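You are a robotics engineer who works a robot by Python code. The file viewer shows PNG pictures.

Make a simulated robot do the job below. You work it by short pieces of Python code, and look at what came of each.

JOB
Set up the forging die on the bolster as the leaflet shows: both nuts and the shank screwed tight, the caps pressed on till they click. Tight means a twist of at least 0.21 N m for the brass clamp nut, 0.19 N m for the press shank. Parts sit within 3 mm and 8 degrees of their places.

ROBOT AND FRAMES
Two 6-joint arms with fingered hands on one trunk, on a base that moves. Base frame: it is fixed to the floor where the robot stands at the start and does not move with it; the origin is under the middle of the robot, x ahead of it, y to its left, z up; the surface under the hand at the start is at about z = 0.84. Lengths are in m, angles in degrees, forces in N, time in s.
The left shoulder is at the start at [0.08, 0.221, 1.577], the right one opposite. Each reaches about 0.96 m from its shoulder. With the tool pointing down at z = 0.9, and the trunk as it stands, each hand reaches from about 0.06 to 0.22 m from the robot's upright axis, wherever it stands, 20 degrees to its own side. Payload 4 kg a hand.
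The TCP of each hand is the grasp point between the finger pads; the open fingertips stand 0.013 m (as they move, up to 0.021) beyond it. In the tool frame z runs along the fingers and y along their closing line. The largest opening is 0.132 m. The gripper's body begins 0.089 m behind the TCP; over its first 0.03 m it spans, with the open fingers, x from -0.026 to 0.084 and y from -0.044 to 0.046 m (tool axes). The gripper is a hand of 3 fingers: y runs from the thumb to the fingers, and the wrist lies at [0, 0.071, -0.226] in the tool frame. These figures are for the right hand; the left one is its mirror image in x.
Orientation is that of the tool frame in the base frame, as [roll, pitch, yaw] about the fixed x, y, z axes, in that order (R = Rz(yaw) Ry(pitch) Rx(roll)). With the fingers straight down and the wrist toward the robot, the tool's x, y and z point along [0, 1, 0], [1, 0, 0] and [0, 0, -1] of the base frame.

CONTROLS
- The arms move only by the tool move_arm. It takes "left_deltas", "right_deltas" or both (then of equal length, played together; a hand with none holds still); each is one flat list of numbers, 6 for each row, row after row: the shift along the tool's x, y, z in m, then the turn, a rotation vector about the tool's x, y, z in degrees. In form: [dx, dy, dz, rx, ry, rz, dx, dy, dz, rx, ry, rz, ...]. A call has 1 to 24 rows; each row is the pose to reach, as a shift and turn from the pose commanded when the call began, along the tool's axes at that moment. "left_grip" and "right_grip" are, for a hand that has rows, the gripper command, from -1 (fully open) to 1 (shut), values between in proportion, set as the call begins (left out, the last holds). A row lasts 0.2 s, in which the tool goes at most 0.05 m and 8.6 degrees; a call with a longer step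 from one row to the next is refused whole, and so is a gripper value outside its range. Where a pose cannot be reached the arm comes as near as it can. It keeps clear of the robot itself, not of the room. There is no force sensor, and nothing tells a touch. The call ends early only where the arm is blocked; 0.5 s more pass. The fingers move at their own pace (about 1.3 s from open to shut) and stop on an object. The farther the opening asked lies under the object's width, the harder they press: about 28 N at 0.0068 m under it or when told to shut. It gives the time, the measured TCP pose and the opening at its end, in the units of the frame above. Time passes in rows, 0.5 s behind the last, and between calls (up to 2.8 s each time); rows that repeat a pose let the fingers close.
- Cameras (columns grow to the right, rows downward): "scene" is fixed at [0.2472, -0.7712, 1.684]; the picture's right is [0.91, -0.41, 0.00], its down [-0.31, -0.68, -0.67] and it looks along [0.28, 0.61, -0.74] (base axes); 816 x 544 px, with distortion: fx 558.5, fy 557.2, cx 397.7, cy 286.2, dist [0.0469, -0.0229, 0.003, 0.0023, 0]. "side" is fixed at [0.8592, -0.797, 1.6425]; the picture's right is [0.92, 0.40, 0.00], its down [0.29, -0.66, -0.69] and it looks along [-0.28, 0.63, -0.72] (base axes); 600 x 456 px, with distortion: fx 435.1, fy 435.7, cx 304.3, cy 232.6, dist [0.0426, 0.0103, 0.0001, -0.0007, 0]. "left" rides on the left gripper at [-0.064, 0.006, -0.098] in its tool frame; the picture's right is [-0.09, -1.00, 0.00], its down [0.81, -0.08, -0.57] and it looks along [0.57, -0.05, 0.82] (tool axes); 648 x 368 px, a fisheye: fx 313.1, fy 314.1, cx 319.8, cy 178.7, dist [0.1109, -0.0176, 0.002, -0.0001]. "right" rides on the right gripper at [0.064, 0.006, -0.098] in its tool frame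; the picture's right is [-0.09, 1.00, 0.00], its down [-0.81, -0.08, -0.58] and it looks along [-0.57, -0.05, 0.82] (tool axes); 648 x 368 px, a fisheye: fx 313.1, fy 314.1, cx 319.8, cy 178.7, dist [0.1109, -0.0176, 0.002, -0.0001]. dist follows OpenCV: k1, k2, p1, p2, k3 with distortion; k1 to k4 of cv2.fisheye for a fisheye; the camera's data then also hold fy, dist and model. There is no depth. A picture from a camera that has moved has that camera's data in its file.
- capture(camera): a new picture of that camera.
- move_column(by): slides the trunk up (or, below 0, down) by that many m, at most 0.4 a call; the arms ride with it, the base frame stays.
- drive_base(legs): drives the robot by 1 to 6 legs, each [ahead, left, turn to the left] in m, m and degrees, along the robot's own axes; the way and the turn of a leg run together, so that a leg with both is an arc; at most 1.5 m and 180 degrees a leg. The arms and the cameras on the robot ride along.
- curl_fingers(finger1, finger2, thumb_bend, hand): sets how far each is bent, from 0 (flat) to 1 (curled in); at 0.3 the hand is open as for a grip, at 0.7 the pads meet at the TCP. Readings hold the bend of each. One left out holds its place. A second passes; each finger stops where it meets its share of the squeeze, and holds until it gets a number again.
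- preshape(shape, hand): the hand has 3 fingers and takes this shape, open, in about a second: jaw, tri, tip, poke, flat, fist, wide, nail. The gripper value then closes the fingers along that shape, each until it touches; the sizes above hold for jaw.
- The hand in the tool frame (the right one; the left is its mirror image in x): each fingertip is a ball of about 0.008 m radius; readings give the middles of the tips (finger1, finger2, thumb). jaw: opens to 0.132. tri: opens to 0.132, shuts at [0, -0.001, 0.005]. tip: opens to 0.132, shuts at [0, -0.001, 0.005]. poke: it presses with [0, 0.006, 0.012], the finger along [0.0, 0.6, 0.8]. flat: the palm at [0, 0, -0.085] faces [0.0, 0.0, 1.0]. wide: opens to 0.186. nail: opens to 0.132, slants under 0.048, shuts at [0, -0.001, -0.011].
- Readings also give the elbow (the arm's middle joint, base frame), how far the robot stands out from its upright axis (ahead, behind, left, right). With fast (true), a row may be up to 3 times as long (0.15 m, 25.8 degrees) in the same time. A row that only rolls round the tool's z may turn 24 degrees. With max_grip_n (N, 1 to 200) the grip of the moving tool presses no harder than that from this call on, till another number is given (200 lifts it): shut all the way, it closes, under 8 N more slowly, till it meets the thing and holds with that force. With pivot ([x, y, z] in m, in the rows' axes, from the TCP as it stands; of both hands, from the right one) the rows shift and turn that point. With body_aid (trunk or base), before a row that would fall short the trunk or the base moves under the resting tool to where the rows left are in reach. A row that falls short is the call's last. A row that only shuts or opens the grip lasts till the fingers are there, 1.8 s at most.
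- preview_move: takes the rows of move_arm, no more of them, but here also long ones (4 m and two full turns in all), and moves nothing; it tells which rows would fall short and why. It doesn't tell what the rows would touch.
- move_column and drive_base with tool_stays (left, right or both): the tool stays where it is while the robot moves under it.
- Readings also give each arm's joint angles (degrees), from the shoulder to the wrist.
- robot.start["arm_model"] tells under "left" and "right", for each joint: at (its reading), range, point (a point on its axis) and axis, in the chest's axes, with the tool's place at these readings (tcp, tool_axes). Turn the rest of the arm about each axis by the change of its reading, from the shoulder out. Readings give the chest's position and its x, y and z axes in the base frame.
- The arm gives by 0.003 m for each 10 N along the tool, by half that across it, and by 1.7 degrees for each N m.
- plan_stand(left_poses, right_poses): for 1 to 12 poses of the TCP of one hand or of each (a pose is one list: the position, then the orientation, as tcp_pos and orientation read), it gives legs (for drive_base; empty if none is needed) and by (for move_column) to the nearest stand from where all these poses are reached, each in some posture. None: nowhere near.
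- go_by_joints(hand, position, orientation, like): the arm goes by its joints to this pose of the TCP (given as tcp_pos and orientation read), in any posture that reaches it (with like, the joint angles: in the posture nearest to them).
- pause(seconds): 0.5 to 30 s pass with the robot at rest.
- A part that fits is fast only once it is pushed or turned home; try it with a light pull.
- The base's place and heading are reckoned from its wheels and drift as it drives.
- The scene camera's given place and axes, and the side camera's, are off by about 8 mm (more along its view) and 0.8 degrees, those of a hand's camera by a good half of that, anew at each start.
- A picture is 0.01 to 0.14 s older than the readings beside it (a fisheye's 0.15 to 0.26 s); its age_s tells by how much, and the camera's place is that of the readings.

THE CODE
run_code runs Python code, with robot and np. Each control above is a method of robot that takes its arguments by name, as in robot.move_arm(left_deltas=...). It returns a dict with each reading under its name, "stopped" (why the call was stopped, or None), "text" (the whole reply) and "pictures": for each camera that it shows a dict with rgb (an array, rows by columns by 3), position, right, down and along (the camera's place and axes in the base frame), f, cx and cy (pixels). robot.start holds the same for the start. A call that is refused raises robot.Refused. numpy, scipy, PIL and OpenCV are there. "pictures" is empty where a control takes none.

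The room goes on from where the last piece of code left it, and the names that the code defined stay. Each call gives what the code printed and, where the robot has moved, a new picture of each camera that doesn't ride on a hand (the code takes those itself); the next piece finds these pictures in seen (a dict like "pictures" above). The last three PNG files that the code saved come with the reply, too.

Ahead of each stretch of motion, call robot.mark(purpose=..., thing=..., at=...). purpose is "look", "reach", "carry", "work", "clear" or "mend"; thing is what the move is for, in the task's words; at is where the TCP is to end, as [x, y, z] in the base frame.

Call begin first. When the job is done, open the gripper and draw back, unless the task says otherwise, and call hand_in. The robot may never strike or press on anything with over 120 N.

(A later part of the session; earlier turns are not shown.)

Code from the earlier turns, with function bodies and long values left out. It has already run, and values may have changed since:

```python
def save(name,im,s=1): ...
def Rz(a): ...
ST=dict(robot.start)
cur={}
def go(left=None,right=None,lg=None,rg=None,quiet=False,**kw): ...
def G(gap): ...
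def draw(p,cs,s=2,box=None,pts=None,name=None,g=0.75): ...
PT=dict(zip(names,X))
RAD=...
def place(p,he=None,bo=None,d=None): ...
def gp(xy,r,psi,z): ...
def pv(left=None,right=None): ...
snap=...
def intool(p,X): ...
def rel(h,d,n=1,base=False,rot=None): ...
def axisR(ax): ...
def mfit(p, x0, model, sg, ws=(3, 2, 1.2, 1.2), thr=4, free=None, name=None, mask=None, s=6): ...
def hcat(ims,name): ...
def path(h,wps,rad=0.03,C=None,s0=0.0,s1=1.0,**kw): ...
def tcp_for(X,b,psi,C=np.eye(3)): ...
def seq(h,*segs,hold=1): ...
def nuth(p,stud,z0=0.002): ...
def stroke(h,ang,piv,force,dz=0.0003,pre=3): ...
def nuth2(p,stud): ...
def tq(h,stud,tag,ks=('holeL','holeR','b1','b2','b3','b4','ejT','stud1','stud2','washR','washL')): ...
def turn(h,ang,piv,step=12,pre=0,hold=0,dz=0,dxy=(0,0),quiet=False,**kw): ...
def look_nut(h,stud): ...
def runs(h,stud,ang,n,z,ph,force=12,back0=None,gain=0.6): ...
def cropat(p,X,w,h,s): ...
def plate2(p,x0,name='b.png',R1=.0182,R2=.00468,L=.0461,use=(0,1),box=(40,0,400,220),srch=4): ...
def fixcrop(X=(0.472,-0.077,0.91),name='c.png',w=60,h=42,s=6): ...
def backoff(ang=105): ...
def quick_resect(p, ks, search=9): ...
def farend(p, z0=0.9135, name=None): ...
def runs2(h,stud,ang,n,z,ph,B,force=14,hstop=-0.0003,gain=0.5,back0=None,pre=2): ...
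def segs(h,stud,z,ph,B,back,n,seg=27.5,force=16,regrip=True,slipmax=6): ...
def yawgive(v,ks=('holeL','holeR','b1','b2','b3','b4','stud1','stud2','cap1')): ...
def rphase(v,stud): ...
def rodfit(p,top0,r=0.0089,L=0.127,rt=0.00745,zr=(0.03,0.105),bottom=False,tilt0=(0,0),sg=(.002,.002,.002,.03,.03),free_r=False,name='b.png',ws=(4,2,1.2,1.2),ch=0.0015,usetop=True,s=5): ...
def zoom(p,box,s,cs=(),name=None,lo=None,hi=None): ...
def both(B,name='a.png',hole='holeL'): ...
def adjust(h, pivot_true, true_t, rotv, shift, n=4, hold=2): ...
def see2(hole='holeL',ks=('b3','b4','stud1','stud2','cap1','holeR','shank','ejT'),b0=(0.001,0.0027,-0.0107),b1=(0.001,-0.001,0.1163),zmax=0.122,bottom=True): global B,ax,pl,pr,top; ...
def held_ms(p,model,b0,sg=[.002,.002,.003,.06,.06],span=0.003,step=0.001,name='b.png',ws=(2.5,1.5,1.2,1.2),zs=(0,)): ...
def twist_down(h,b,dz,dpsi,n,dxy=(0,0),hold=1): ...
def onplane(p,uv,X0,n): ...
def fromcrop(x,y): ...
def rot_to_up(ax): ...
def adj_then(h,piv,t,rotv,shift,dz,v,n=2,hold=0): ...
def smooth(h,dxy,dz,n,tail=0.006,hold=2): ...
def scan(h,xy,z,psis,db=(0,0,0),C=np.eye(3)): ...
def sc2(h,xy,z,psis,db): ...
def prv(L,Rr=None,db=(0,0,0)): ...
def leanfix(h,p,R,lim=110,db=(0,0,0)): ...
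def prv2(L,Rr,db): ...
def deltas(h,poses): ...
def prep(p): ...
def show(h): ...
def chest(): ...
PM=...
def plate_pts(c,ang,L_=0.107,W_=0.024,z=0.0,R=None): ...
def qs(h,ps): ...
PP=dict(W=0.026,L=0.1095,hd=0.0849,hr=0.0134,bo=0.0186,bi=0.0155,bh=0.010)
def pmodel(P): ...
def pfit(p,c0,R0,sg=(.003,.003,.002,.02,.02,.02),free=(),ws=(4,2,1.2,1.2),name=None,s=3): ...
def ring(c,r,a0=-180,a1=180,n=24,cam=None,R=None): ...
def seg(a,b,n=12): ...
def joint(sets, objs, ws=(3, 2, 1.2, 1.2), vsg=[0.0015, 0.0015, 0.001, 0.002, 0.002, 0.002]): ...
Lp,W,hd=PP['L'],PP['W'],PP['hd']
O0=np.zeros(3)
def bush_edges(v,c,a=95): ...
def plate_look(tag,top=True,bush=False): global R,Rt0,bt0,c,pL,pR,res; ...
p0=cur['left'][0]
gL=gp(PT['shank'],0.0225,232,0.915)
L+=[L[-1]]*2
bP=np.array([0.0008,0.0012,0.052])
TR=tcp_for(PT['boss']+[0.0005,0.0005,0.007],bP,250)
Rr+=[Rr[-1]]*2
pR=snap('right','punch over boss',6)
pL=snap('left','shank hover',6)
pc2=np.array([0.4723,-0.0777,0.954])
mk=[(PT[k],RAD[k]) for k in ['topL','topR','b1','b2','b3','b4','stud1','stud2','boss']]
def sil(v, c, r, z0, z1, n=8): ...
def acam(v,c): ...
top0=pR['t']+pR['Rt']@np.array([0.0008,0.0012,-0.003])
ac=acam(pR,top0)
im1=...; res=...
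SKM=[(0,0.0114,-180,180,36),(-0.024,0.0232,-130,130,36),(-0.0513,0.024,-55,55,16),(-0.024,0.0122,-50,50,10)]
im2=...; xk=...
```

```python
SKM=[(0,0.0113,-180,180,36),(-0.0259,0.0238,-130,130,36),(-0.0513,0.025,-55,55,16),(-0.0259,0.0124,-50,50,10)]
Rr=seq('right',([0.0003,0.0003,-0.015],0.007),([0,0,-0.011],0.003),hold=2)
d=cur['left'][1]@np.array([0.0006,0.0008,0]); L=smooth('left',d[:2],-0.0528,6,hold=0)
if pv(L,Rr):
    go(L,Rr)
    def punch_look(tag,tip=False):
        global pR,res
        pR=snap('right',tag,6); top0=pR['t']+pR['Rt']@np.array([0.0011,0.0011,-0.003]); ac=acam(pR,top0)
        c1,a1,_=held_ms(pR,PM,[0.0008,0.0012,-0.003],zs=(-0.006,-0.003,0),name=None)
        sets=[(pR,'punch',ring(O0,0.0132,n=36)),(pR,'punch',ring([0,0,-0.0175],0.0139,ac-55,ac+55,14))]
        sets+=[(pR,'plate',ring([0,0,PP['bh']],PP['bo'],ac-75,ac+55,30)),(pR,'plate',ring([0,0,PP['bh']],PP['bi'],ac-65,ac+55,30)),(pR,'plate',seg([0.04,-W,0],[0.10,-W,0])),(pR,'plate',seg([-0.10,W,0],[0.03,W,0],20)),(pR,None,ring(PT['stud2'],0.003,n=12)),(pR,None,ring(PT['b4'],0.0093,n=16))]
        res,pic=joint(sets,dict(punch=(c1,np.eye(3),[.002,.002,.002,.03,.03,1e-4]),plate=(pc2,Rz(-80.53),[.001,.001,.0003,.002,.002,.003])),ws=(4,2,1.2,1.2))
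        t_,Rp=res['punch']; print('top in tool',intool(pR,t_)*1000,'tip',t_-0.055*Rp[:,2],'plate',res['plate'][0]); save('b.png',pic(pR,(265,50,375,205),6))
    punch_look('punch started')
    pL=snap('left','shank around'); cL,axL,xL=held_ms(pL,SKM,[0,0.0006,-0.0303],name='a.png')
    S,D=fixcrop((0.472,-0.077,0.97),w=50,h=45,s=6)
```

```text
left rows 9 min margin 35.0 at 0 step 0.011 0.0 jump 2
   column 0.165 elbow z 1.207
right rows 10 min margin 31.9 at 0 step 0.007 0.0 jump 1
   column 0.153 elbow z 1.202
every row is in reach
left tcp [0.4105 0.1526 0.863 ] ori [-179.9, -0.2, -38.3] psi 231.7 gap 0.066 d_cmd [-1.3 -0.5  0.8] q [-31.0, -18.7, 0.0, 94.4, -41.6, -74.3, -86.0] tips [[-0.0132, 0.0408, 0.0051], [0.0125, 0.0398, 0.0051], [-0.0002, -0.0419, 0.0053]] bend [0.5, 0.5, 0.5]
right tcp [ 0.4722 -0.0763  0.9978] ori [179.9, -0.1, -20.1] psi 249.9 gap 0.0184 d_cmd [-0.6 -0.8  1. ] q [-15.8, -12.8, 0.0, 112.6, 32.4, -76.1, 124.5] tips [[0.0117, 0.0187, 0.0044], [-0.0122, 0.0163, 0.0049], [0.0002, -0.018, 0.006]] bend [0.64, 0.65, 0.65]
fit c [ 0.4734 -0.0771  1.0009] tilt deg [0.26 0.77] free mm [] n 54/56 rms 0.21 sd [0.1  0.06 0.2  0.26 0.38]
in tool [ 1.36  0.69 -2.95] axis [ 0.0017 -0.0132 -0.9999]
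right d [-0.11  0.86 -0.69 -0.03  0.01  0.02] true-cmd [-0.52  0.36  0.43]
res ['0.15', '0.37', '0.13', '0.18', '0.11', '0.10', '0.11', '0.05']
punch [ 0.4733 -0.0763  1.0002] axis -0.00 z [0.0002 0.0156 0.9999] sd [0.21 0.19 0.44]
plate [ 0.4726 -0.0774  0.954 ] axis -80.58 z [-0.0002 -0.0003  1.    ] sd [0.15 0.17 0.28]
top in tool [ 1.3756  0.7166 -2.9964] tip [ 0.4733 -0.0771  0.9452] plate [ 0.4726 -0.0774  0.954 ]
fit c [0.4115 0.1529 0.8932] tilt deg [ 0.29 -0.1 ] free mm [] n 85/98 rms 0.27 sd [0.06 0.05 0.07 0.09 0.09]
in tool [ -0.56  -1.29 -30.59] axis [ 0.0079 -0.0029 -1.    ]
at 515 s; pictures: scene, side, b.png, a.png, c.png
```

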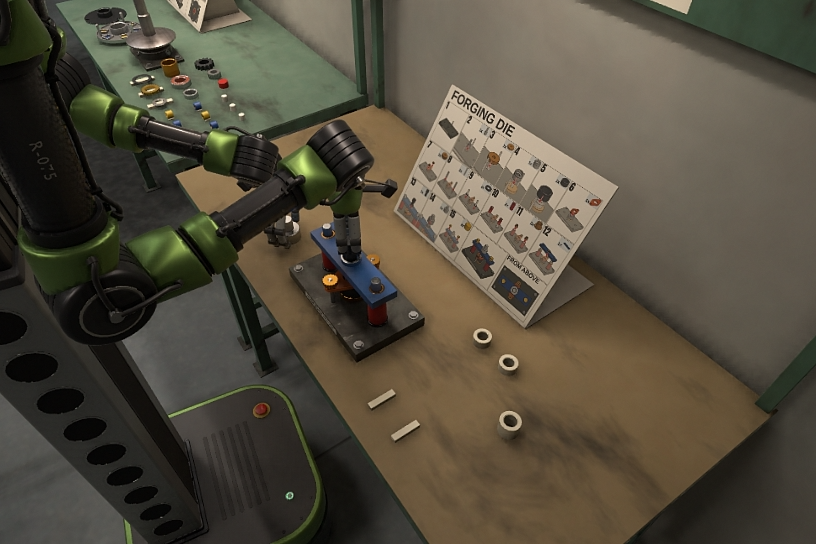

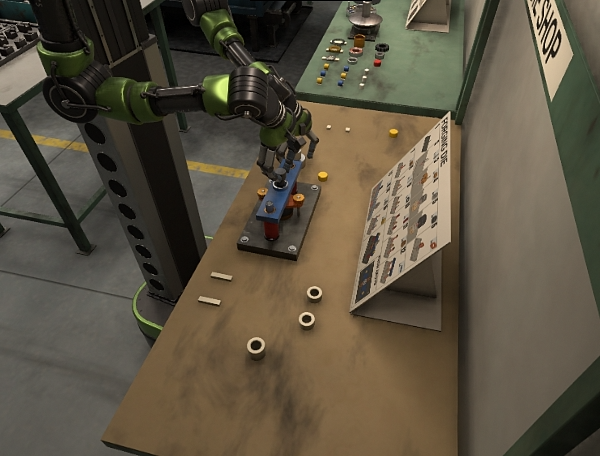

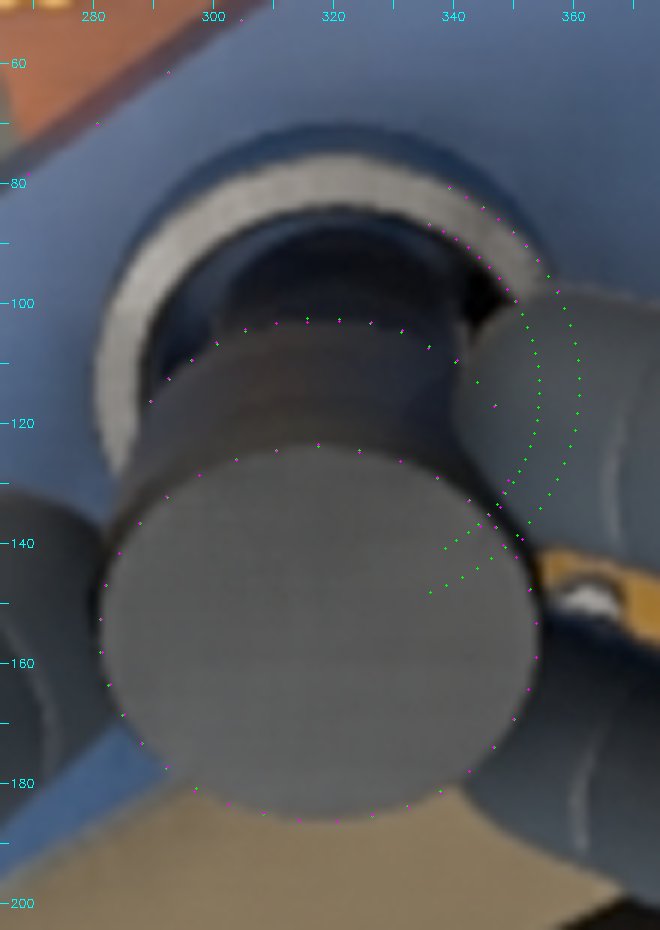

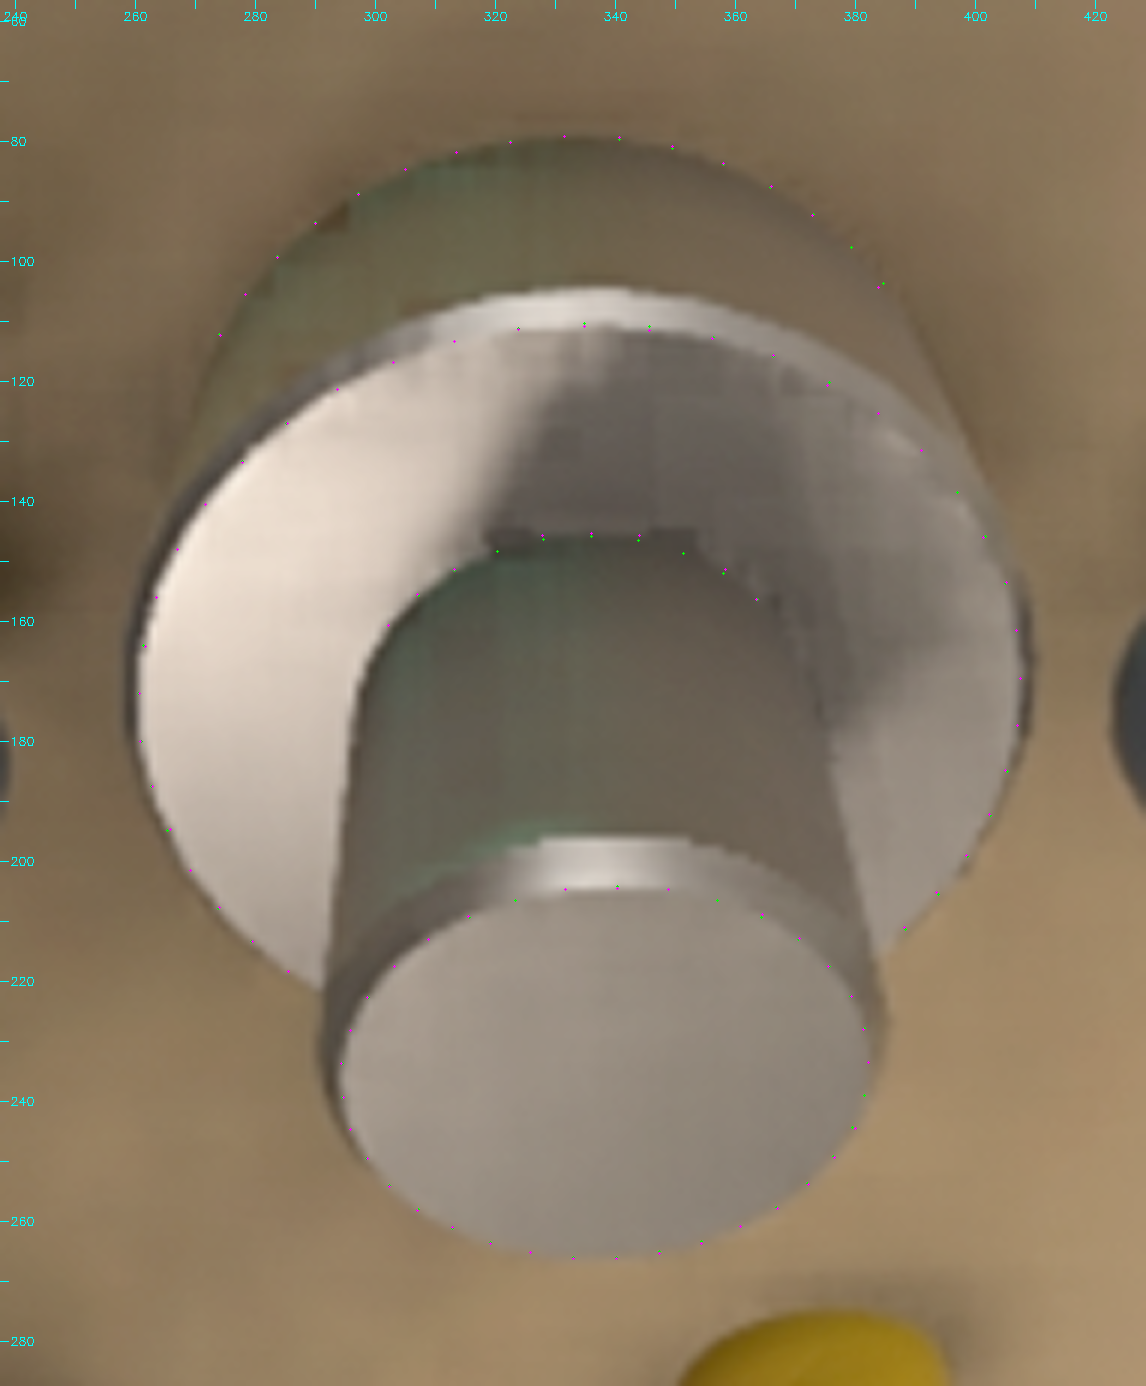

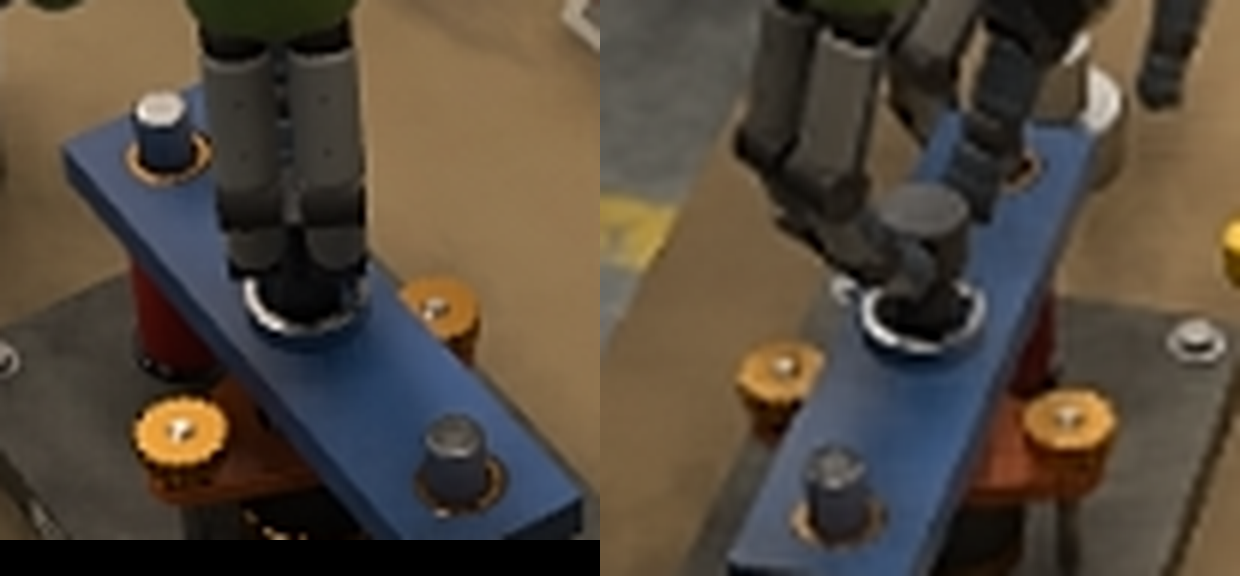

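```python
Rr=smooth('right',[-0.0004,-0.0009],-0.0195,3,tail=0.004,hold=0)
go(right=Rr)
punch_look('punch low')
d=cur['left'][1]@np.array([-0.0003,-0.0014,0]); L=rel('left',[d[0],d[1],-0.0005],1,base=True)
if abs(intool(pR,res['punch'][0])[2]+0.003)<0.002:
    robot.mark(purpose='reach',thing='the press shank',at=[float(v) for v in L[-1][0]])
    go(L,[cur['right']]*4,lg=1,rg=G(0.040),max_grip_n=18)
    pR=snap('right','punch released',6); pL=snap('left','shank gripped'); cL,axL,xL=held_ms(pL,SKM[:2]+SKM[3:],[0,0.0006,-0.031],name=None)
    c1,a1,_=held_ms(pR,PM[:1],[0.0008,0.0005,0.006],zs=(-0.006,-0.003,0,0.003),name=None)
    save('a.png',np.vstack([draw(pR,[],s=2),draw(pL,[],s=2)]))
    S,D=fixcrop((0.472,-0.077,0.96),w=50,h=45,s=6)
```

```text
right tcp [ 0.4711 -0.077   0.9785] ori [179.9, -0.1, -20.1] psi 249.9 gap 0.0184 d_cmd [-1.3 -0.6  1.2] q [-15.7, -13.0, 0.0, 109.7, 32.9, -73.5, 122.6] tips [[0.0117, 0.0187, 0.0044], [-0.0122, 0.0163, 0.0049], [0.0002, -0.018, 0.006]] bend [0.64, 0.65, 0.65]
fit c [ 0.4723 -0.0783  0.9816] tilt deg [0.09 0.2 ] free mm [] n 53/56 rms 0.25 sd [0.11 0.06 0.22 0.3  0.43]
in tool [ 1.38  0.71 -2.95] axis [ 0.0026 -0.0029 -1.    ]
right d [0.51 0.61 0.95 0.02 0.   0.05] true-cmd [-0.63 -0.13  2.31]
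res ['0.15', '0.29', '0.35', '0.44', '0.07', '0.07', '0.09', '0.07']
punch [ 0.4728 -0.0777  0.9826] axis -0.00 z [0.001  0.0053 1.    ] sd [0.18 0.18 0.43]
plate [ 0.4725 -0.0776  0.9539] axis -80.64 z [-0.0002 -0.0004  1.    ] sd [0.14 0.17 0.29]
top in tool [ 1.4082  0.7129 -3.0214] tip [ 0.4727 -0.078   0.9276] plate [ 0.4725 -0.0776  0.9539]
left tcp [0.4116 0.1542 0.8613] ori [-179.9, -0.2, -38.3] psi 231.7 gap 0.042 d_cmd [-0.8 -0.2 -0.4] q [-30.6, -18.7, 0.0, 94.3, -41.6, -74.0, -86.2] tips [[-0.0128, 0.0296, 0.0049], [0.0118, 0.0293, 0.0049], [-0.0003, -0.0303, 0.0039]] bend [0.57, 0.57, 0.57]
right tcp [ 0.4722 -0.0776  0.9778] ori [179.9, -0.1, -20.1] psi 249.9 gap 0.038 d_cmd [-0.2 -1.2  0.5] q [-15.5, -12.9, 0.0, 109.5, 32.9, -73.5, 122.4] tips [[0.0116, 0.0268, 0.0052], [-0.0126, 0.028, 0.0054], [0.0002, -0.0284, 0.0051]] bend [0.58, 0.58, 0.58]
fit c [0.4112 0.1538 0.8931] tilt deg [ 0.17 -0.07] free mm [] n 75/82 rms 0.25 sd [0.06 0.05 0.08 0.12 0.1 ]
in tool [ -0.46   0.57 -31.27] axis [ 0.0066 -0.0031 -1.    ]
fit c [ 0.472  -0.0785  0.9719] tilt deg [ 0.48 -0.56] free mm [] n 31/40 rms 0.35 sd [0.29 0.14 0.61 0.89 0.98]
in tool [0.62 0.54 5.77] axis [ 0.0128  0.0076 -0.9999]
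at 517 s; pictures: scene, side, b.png, a.png, c.png
```

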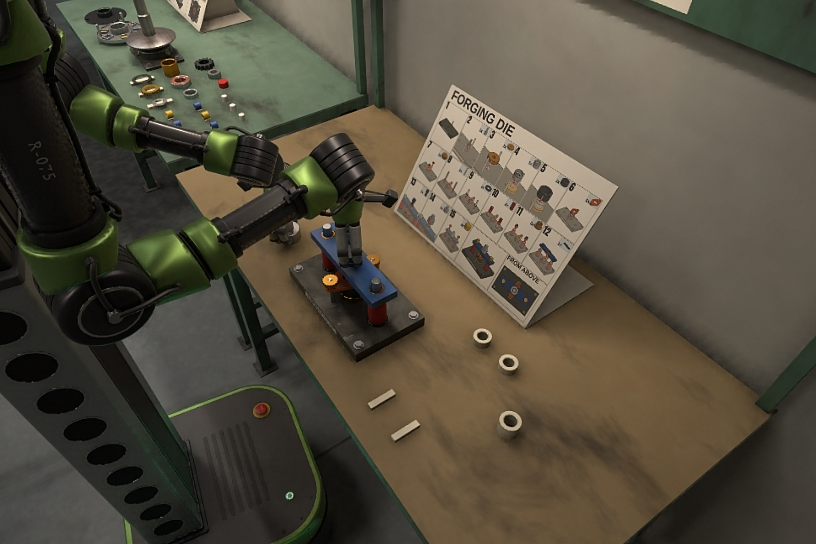

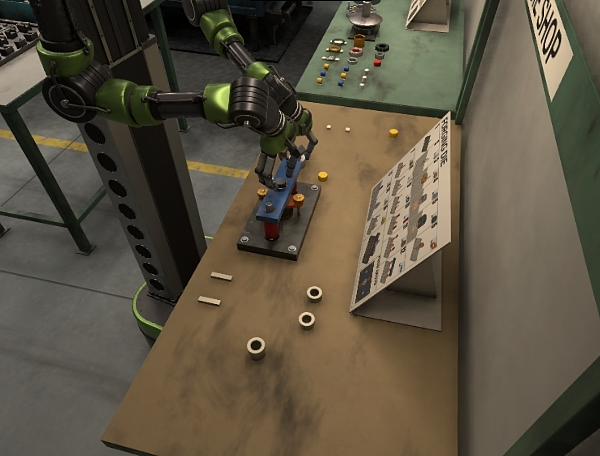

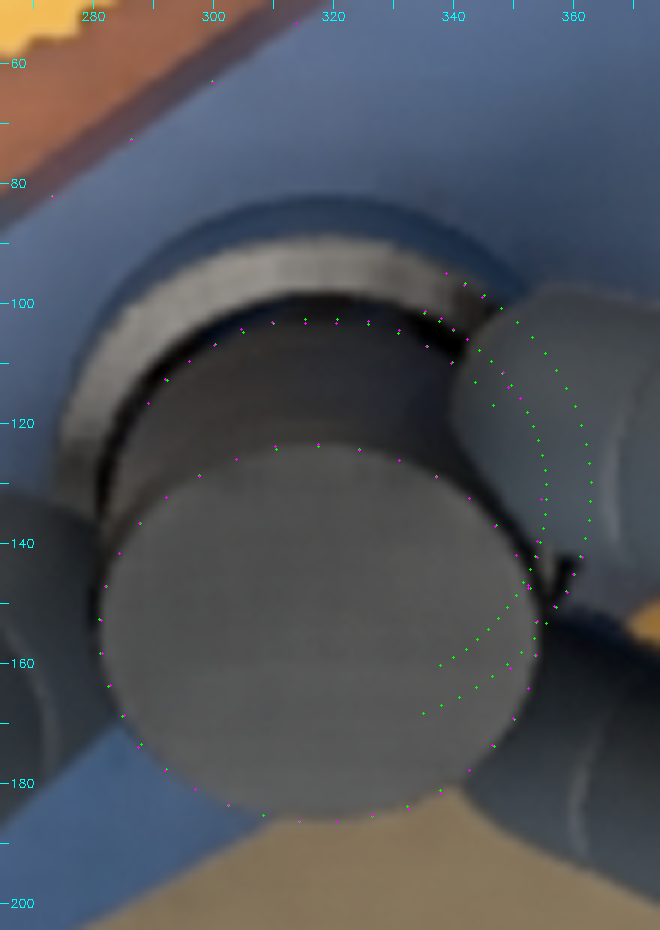

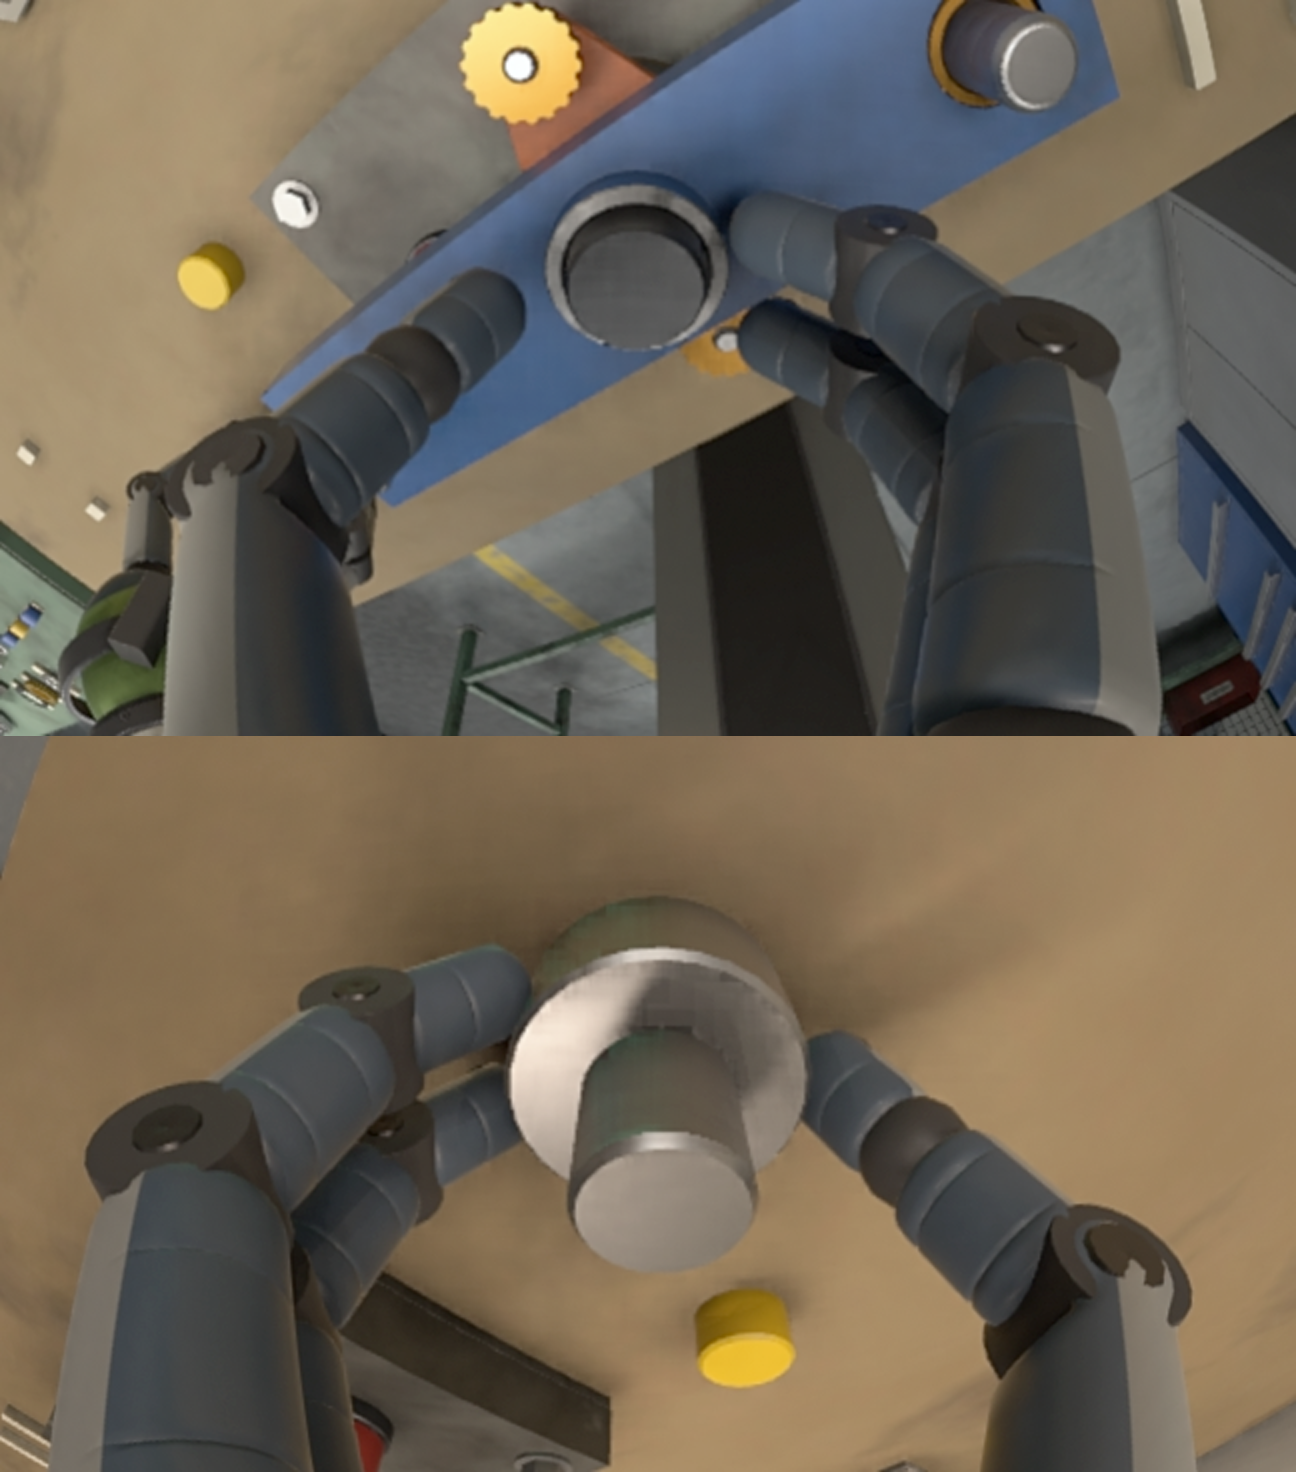

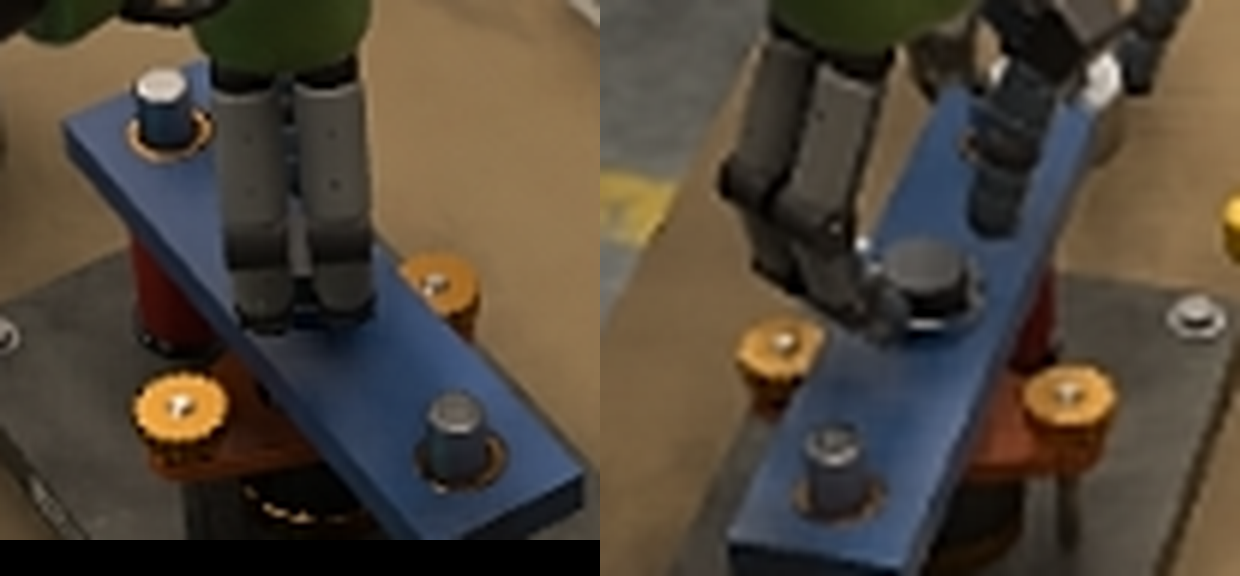

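```python
PT['boss']=np.array([0.4725,-0.0776,0.9638]); pc2=np.array([0.4725,-0.0776,0.954])
p0=cur['right'][0]
Rr=path('right',[(p0[0]+0.002,p0[1]-0.002,1.01,249),(0.59,-0.205,1.0,226)],rad=0.02,vs=0.04)
bK=np.array([-0.0003,0.0006,0.0205]); TL=tcp_for(PT['boss']+[0.0015,0.002,0.0155],bK,234)
p0=cur['left'][0]
L=path('left',[(p0[0],p0[1],0.92,232),(0.425,0.105,1.014,228),(TL[0]-0.003,TL[1]+0.012,1.014,232),TL],rad=[0.03,0.04,0.012],vs=0.032,a=0.25); L+=[L[-1]]*2
for (a,_),(b,_) in zip(L,Rr+[Rr[-1]]*20): print(np.round(a,3),np.round(b,3),'%.3f'%np.linalg.norm(a-b))
if pv(L,Rr):
    robot.mark(purpose='carry',thing='the press shank',at=[0.4725,-0.0776,0.98])
    go(L,Rr)
    pL=snap('left','shank over boss',6); pR=snap('right','shank over boss',6)
    cL,axL,xL=held_ms(pL,SKM,[0,0.0006,-0.031],name=None,zs=(-0.001,0,0.002))
    mk=[(PT[k],RAD[k]) for k in ['topL','topR','b1','b2','b3','b4','stud1','stud2','boss']]+[plate_pts(pc2,99.4,Lp,W),(cL-axL*0.0513,0.025)]
    save('a.png',np.vstack([draw(pL,mk,s=2),draw(pR,mk,s=2)]))
```

```text
[0.412 0.154 0.876] [ 0.476 -0.081  1.004] 0.275
[0.412 0.154 0.899] [ 0.503 -0.109  1.008] 0.299
[0.414 0.148 0.929] [ 0.529 -0.139  1.005] 0.318
[0.417 0.134 0.958] [ 0.556 -0.168  1.003] 0.336
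[0.421 0.119 0.986] [ 0.581 -0.195  1.001] 0.353
[0.427 0.097 1.007] [ 0.59  -0.205  1.   ] 0.343
[0.435 0.067 1.014] [ 0.59  -0.205  1.   ] 0.313
[0.444 0.037 1.014] [ 0.59  -0.205  1.   ] 0.283
[0.452 0.006 1.014] [ 0.59  -0.205  1.   ] 0.252
[ 0.461 -0.024  1.014] [ 0.59  -0.205  1.   ] 0.223
[ 0.467 -0.048  1.014] [ 0.59  -0.205  1.   ] 0.200
[ 0.472 -0.065  1.011] [ 0.59  -0.205  1.   ] 0.183
[ 0.474 -0.073  1.003] [ 0.59  -0.205  1.   ] 0.176
[ 0.475 -0.075  1.   ] [ 0.59  -0.205  1.   ] 0.174
[ 0.475 -0.075  1.   ] [ 0.59  -0.205  1.   ] 0.174
[ 0.475 -0.075  1.   ] [ 0.59  -0.205  1.   ] 0.174
left rows 16 min margin 8.1 at 11 step 0.032 1.2 jump 5
   column 0.165 elbow z 1.200
right rows 6 min margin 34.0 at 0 step 0.040 5.4 jump 5
   column 0.153 elbow z 1.199
every row is in reach
left tcp [ 0.4713 -0.0765  1.0008] ori [-179.9, 0.2, -36.2] psi 233.8 gap 0.0419 d_cmd [-3.3 -1.2  1. ] q [-52.8, 9.4, 0.0, 89.3, -40.4, -107.3, -82.8] tips [[-0.0114, 0.0293, 0.0055], [0.0118, 0.0293, 0.0049], [0.0003, -0.0287, 0.0038]] bend [0.57, 0.58, 0.57]
right tcp [ 0.5892 -0.2035  1.0014] ori [-179.9, -0.1, -44.1] psi 225.9 gap 0.0387 d_cmd [-0.8  1.5  1.4] q [4.8, -0.3, 0.0, 101.1, 31.0, -75.0, 127.8] tips [[0.0118, 0.0275, 0.0046], [-0.0126, 0.028, 0.0054], [0.0002, -0.0284, 0.0051]] bend [0.58, 0.58, 0.58]
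fit c [ 0.4709 -0.0776  1.0326] tilt deg [-0.06 -0.88] free mm [] n 79/98 rms 0.28 sd [0.06 0.05 0.07 0.1  0.1 ]
in tool [ -0.55   1.44 -31.8 ] axis [ 0.0059  0.0101 -0.9999]
at 522 s; pictures: scene, side, a.png
```

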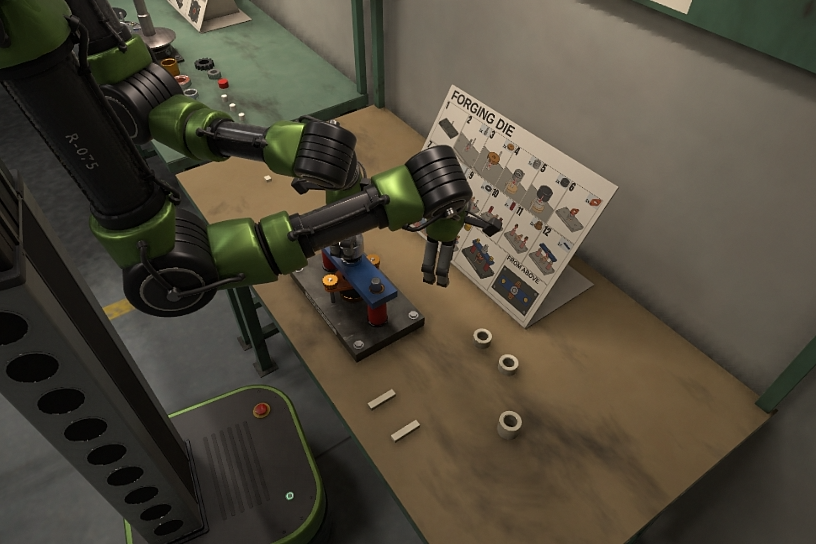

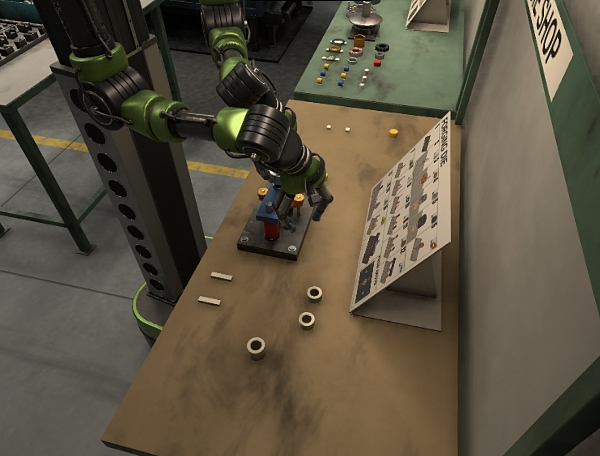

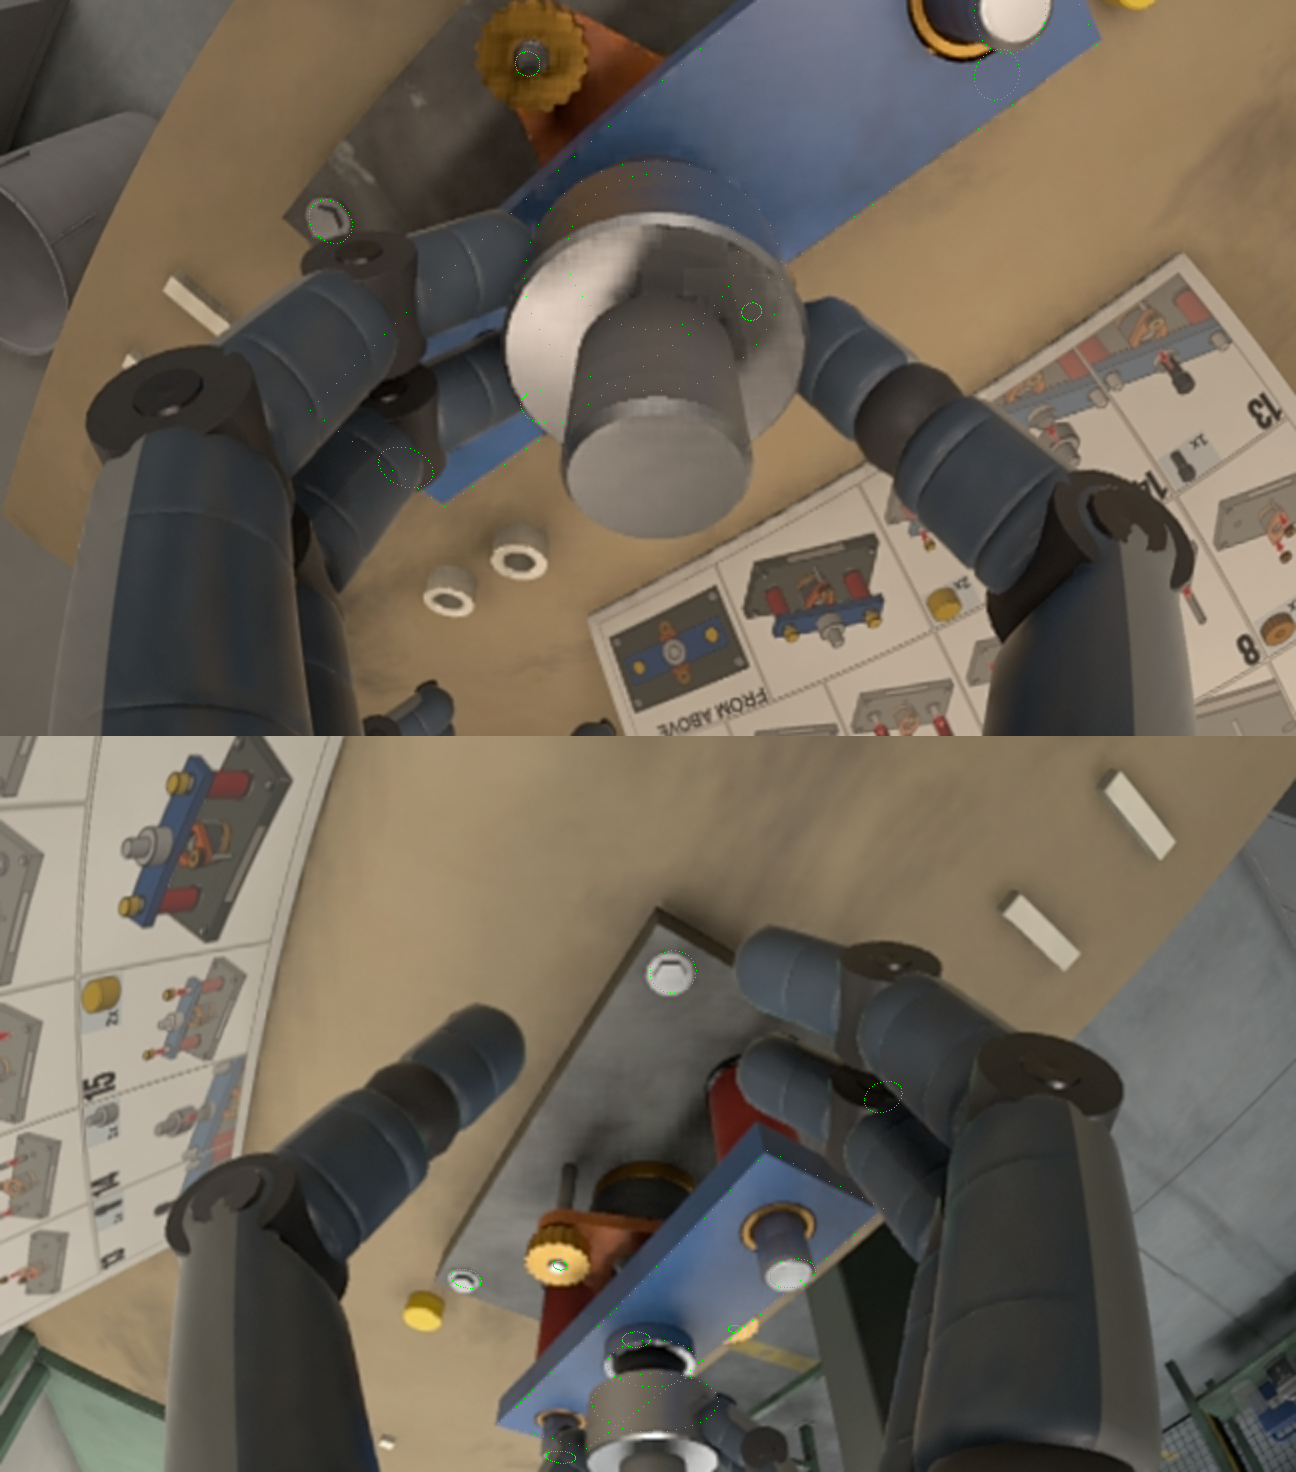

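```python
PA=-80.6
def pring(c,r,a0,a1,n): return ring(c,r,a0-PA,a1-PA,n)   # world angles on the plate
def shank_look(tag,boss=False,new=True,zs=(-0.003,0,0.003),left=True):
    global pL,pR,res,kc,kR,cL,axL
    if new:
        dR=pR.get('d',np.zeros(6)).copy(); pL=snap('left',tag,6); pR=snap('right',tag,6); pR['d']=dR; place(pR)
    cL,axL,xL=held_ms(pL,SKM,[-0.0004,0.001,-0.031],name=None,zs=zs,span=0.002)
    aL=acam(pL,cL); aR=acam(pR,cL)
    sets=[(pL,'shank',ring([0,0,z],r,aL+a0,aL+a1,n)) for z,r,a0,a1,n in SKM]
    sets+=[(pR,'shank',ring([0,0,-0.0513],0.025,aR-65,aR+65,20)),(pR,'shank',ring([0,0,-0.0259],0.0238,aR-65,aR+65,20))]
    sets+=[(pR,'plate',seg([-0.10,W,0],[0.10,W,0],30)),(pR,'plate',seg([Lp,-W+.003,0],[Lp,W-.003,0])),(pR,'plate',seg([0.04,-W,0],[0.10,-W,0])),(pR,None,ring(PT['stud2'],0.003,n=12)),(pR,None,ring(PT['b2'],0.0093,n=16)),(pR,None,ring(PT['b4'],0.0093,n=16))]
    if boss: sets+=[(pR,'plate',pring([0,0,PP['bh']],PP['bo'],aR-80,aR+80,20))]
    if left: sets+=[(pL,'plate',seg([-0.10,W,0],[-0.035,W,0],16)),(pL,'plate',seg([-0.055,-W,0],[-0.012,-W,0],12)),(pL,'plate',seg([-Lp,0.012,0],[-Lp,W-.002,0],6)),(pL,None,ring(PT['b1'],0.0093,n=16))]
    res,pic=joint(sets,dict(shank=(cL,axisR(axL),[.002,.002,.002,.03,.03,1e-4]),plate=(pc2,Rz(PA),[.0006,.0006,.0002,.002,.002,.004])),ws=(3,2,1.2,1.2),vsg=[.0015,.0015,.0012,.002,.002,.003])
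    kc,kR=res['shank']; print('skirt bottom',np.round(kc-0.0513*kR[:,2],4),'in tool',np.round(intool(pL,kc)*1000,2),'clock',ST['clock'])
    hcat([pic(pR,(270,270,390,368),7),pic(pL,(230,0,570,280),3)],'a.png')
shank_look('',boss=True,new=False)
```

```text
fit c [ 0.4709 -0.0776  1.0326] tilt deg [-0.06 -0.88] free mm [] n 82/98 rms 0.28 sd [0.06 0.05 0.07 0.1  0.1 ]
in tool [ -0.54   1.45 -31.8 ] axis [ 0.0059  0.0101 -0.9999]
left d [ 1.37 -0.8  -1.54  0.06 -0.09 -0.06] true-cmd [-1.05 -2.13 -0.58]
right d [-0.53 -0.5  -0.83 -0.32  0.02  0.08] true-cmd [-1.16  0.05  0.25]
res ['0.12', '0.13', '0.22', '0.09', '0.30', '0.24', '0.12', '0.07', '0.13', '0.30', '0.12', '0.30', '0.48', '0.13', '0.17', '0.06', '0.06']
shank [ 0.4722 -0.0784  1.0311] axis -0.00 z [-0.0032 -0.0157  0.9999] sd [0.3  0.32 0.22]
plate [ 0.4729 -0.0774  0.9539] axis -80.71 z [-0.0005  0.      1.    ] sd [0.22 0.23 0.21]
skirt bottom [ 0.4723 -0.0776  0.9798] in tool [ -0.59   1.44 -31.86] clock 521.5
at 522 s; pictures: a.png
```

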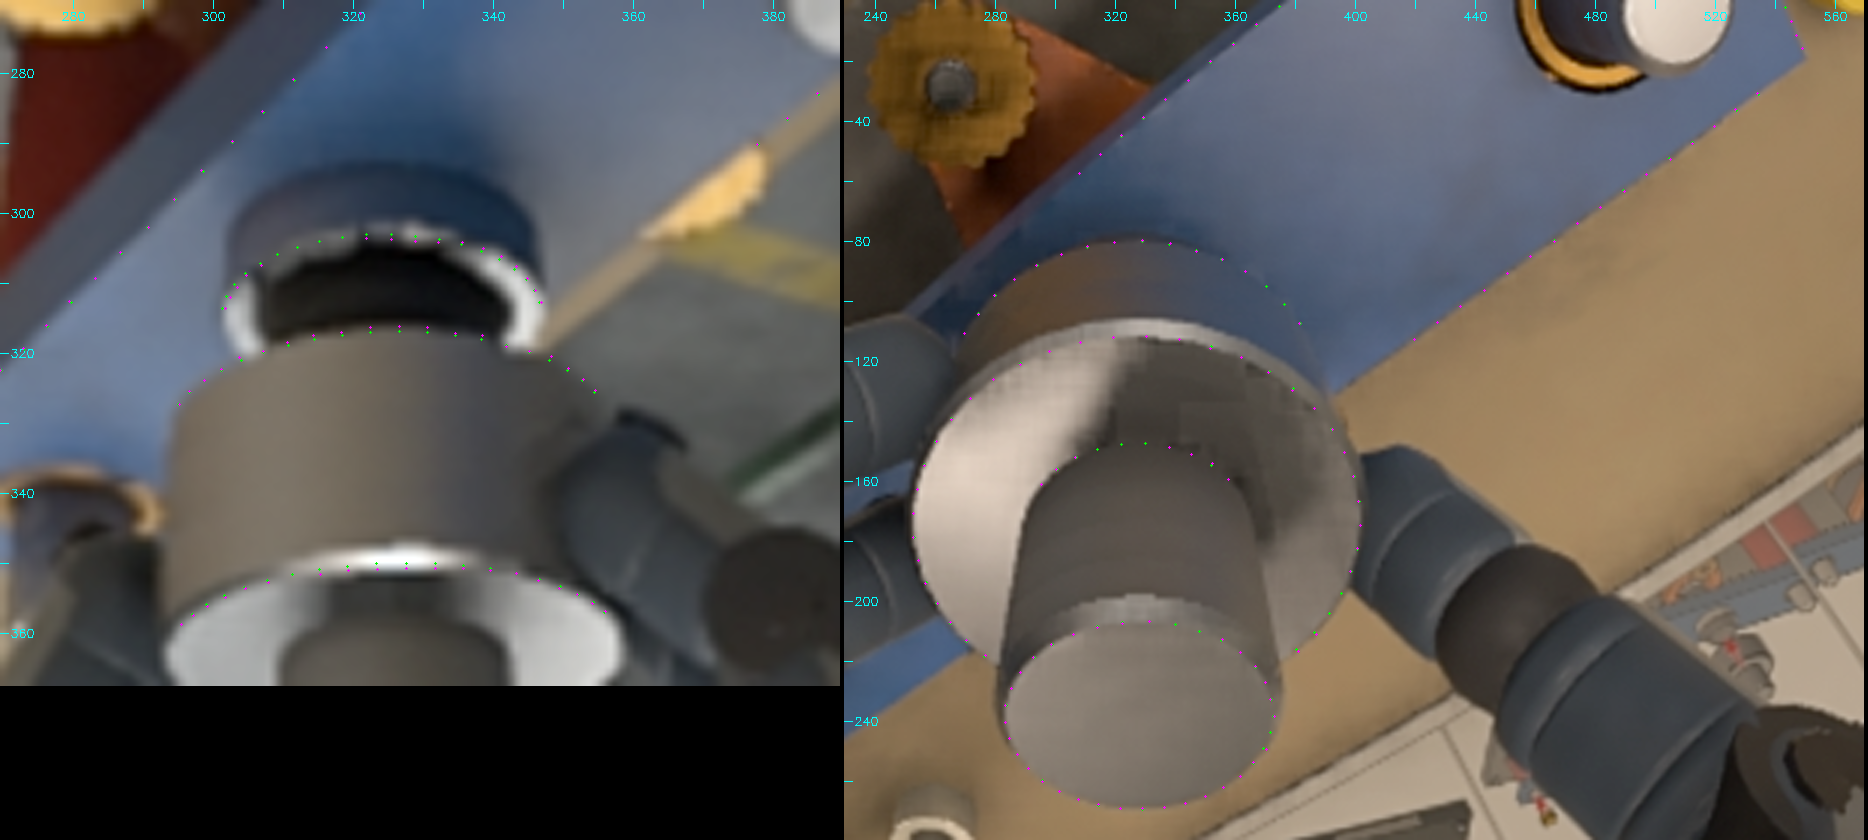

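```python
piv=kc-0.0513*kR[:,2]
c0_=cur['left']; L=adjust('left',piv,pL['t'],rot_to_up(kR[:,2]),[0.0005,0.0002,-0.006],n=2,hold=0); cur['left']=L[-1]
L+=seq('left',([0,0,-0.008],0.005),([0,0,-0.007],0.0028),hold=2); cur['left']=c0_
if pv(L):
    go(L); shank_look('shank set on')
```

```text
left rows 10 min margin 9.3 at 0 step 0.004 0.5 jump 1
   column 0.192 elbow z 1.215
every row is in reach
left tcp [ 0.472 -0.077  0.982] ori [179.2, -0.6, -36.1] psi 233.9 gap 0.0419 d_cmd [-3.2 -2.2  3.2] q [-52.3, 8.9, 0.0, 87.0, -39.0, -104.1, -80.8] tips [[-0.0129, 0.0299, 0.0056], [0.0118, 0.0293, 0.0049], [0.0003, -0.0287, 0.0038]] bend [0.57, 0.58, 0.57]
fit c [ 0.4719 -0.0781  1.014 ] tilt deg [ 0.19 -0.02] free mm [] n 86/98 rms 0.30 sd [0.06 0.05 0.07 0.09 0.09]
in tool [ -0.28   1.64 -32.18] axis [ 0.0134  0.0125 -0.9998]
left d [ 0.97  0.75 -0.49  0.29 -0.08 -0.16] true-cmd [-1.09 -2.01  2.51]
right d [-0.74  0.88 -0.78 -0.29 -0.01  0.07] true-cmd [-1.72  1.46  0.4 ]
res ['0.16', '0.20', '0.13', '0.28', '0.39', '0.20', '0.07', '0.08', '0.21', '0.17', '0.08', '0.36', '0.17', '0.10', '0.06', '0.14']
shank [ 0.4728 -0.0776  1.0135] axis -0.00 z [ 0.0008 -0.0059  1.    ] sd [0.31 0.37 0.28]
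plate [ 0.4728 -0.077   0.9537] axis -80.73 z [ 0.0004 -0.0008  1.    ] sd [0.24 0.24 0.3 ]
skirt bottom [ 0.4728 -0.0772  0.9622] in tool [ -0.29   1.64 -32.21] clock 523.6
at 524 s; pictures: scene, side, a.png
```

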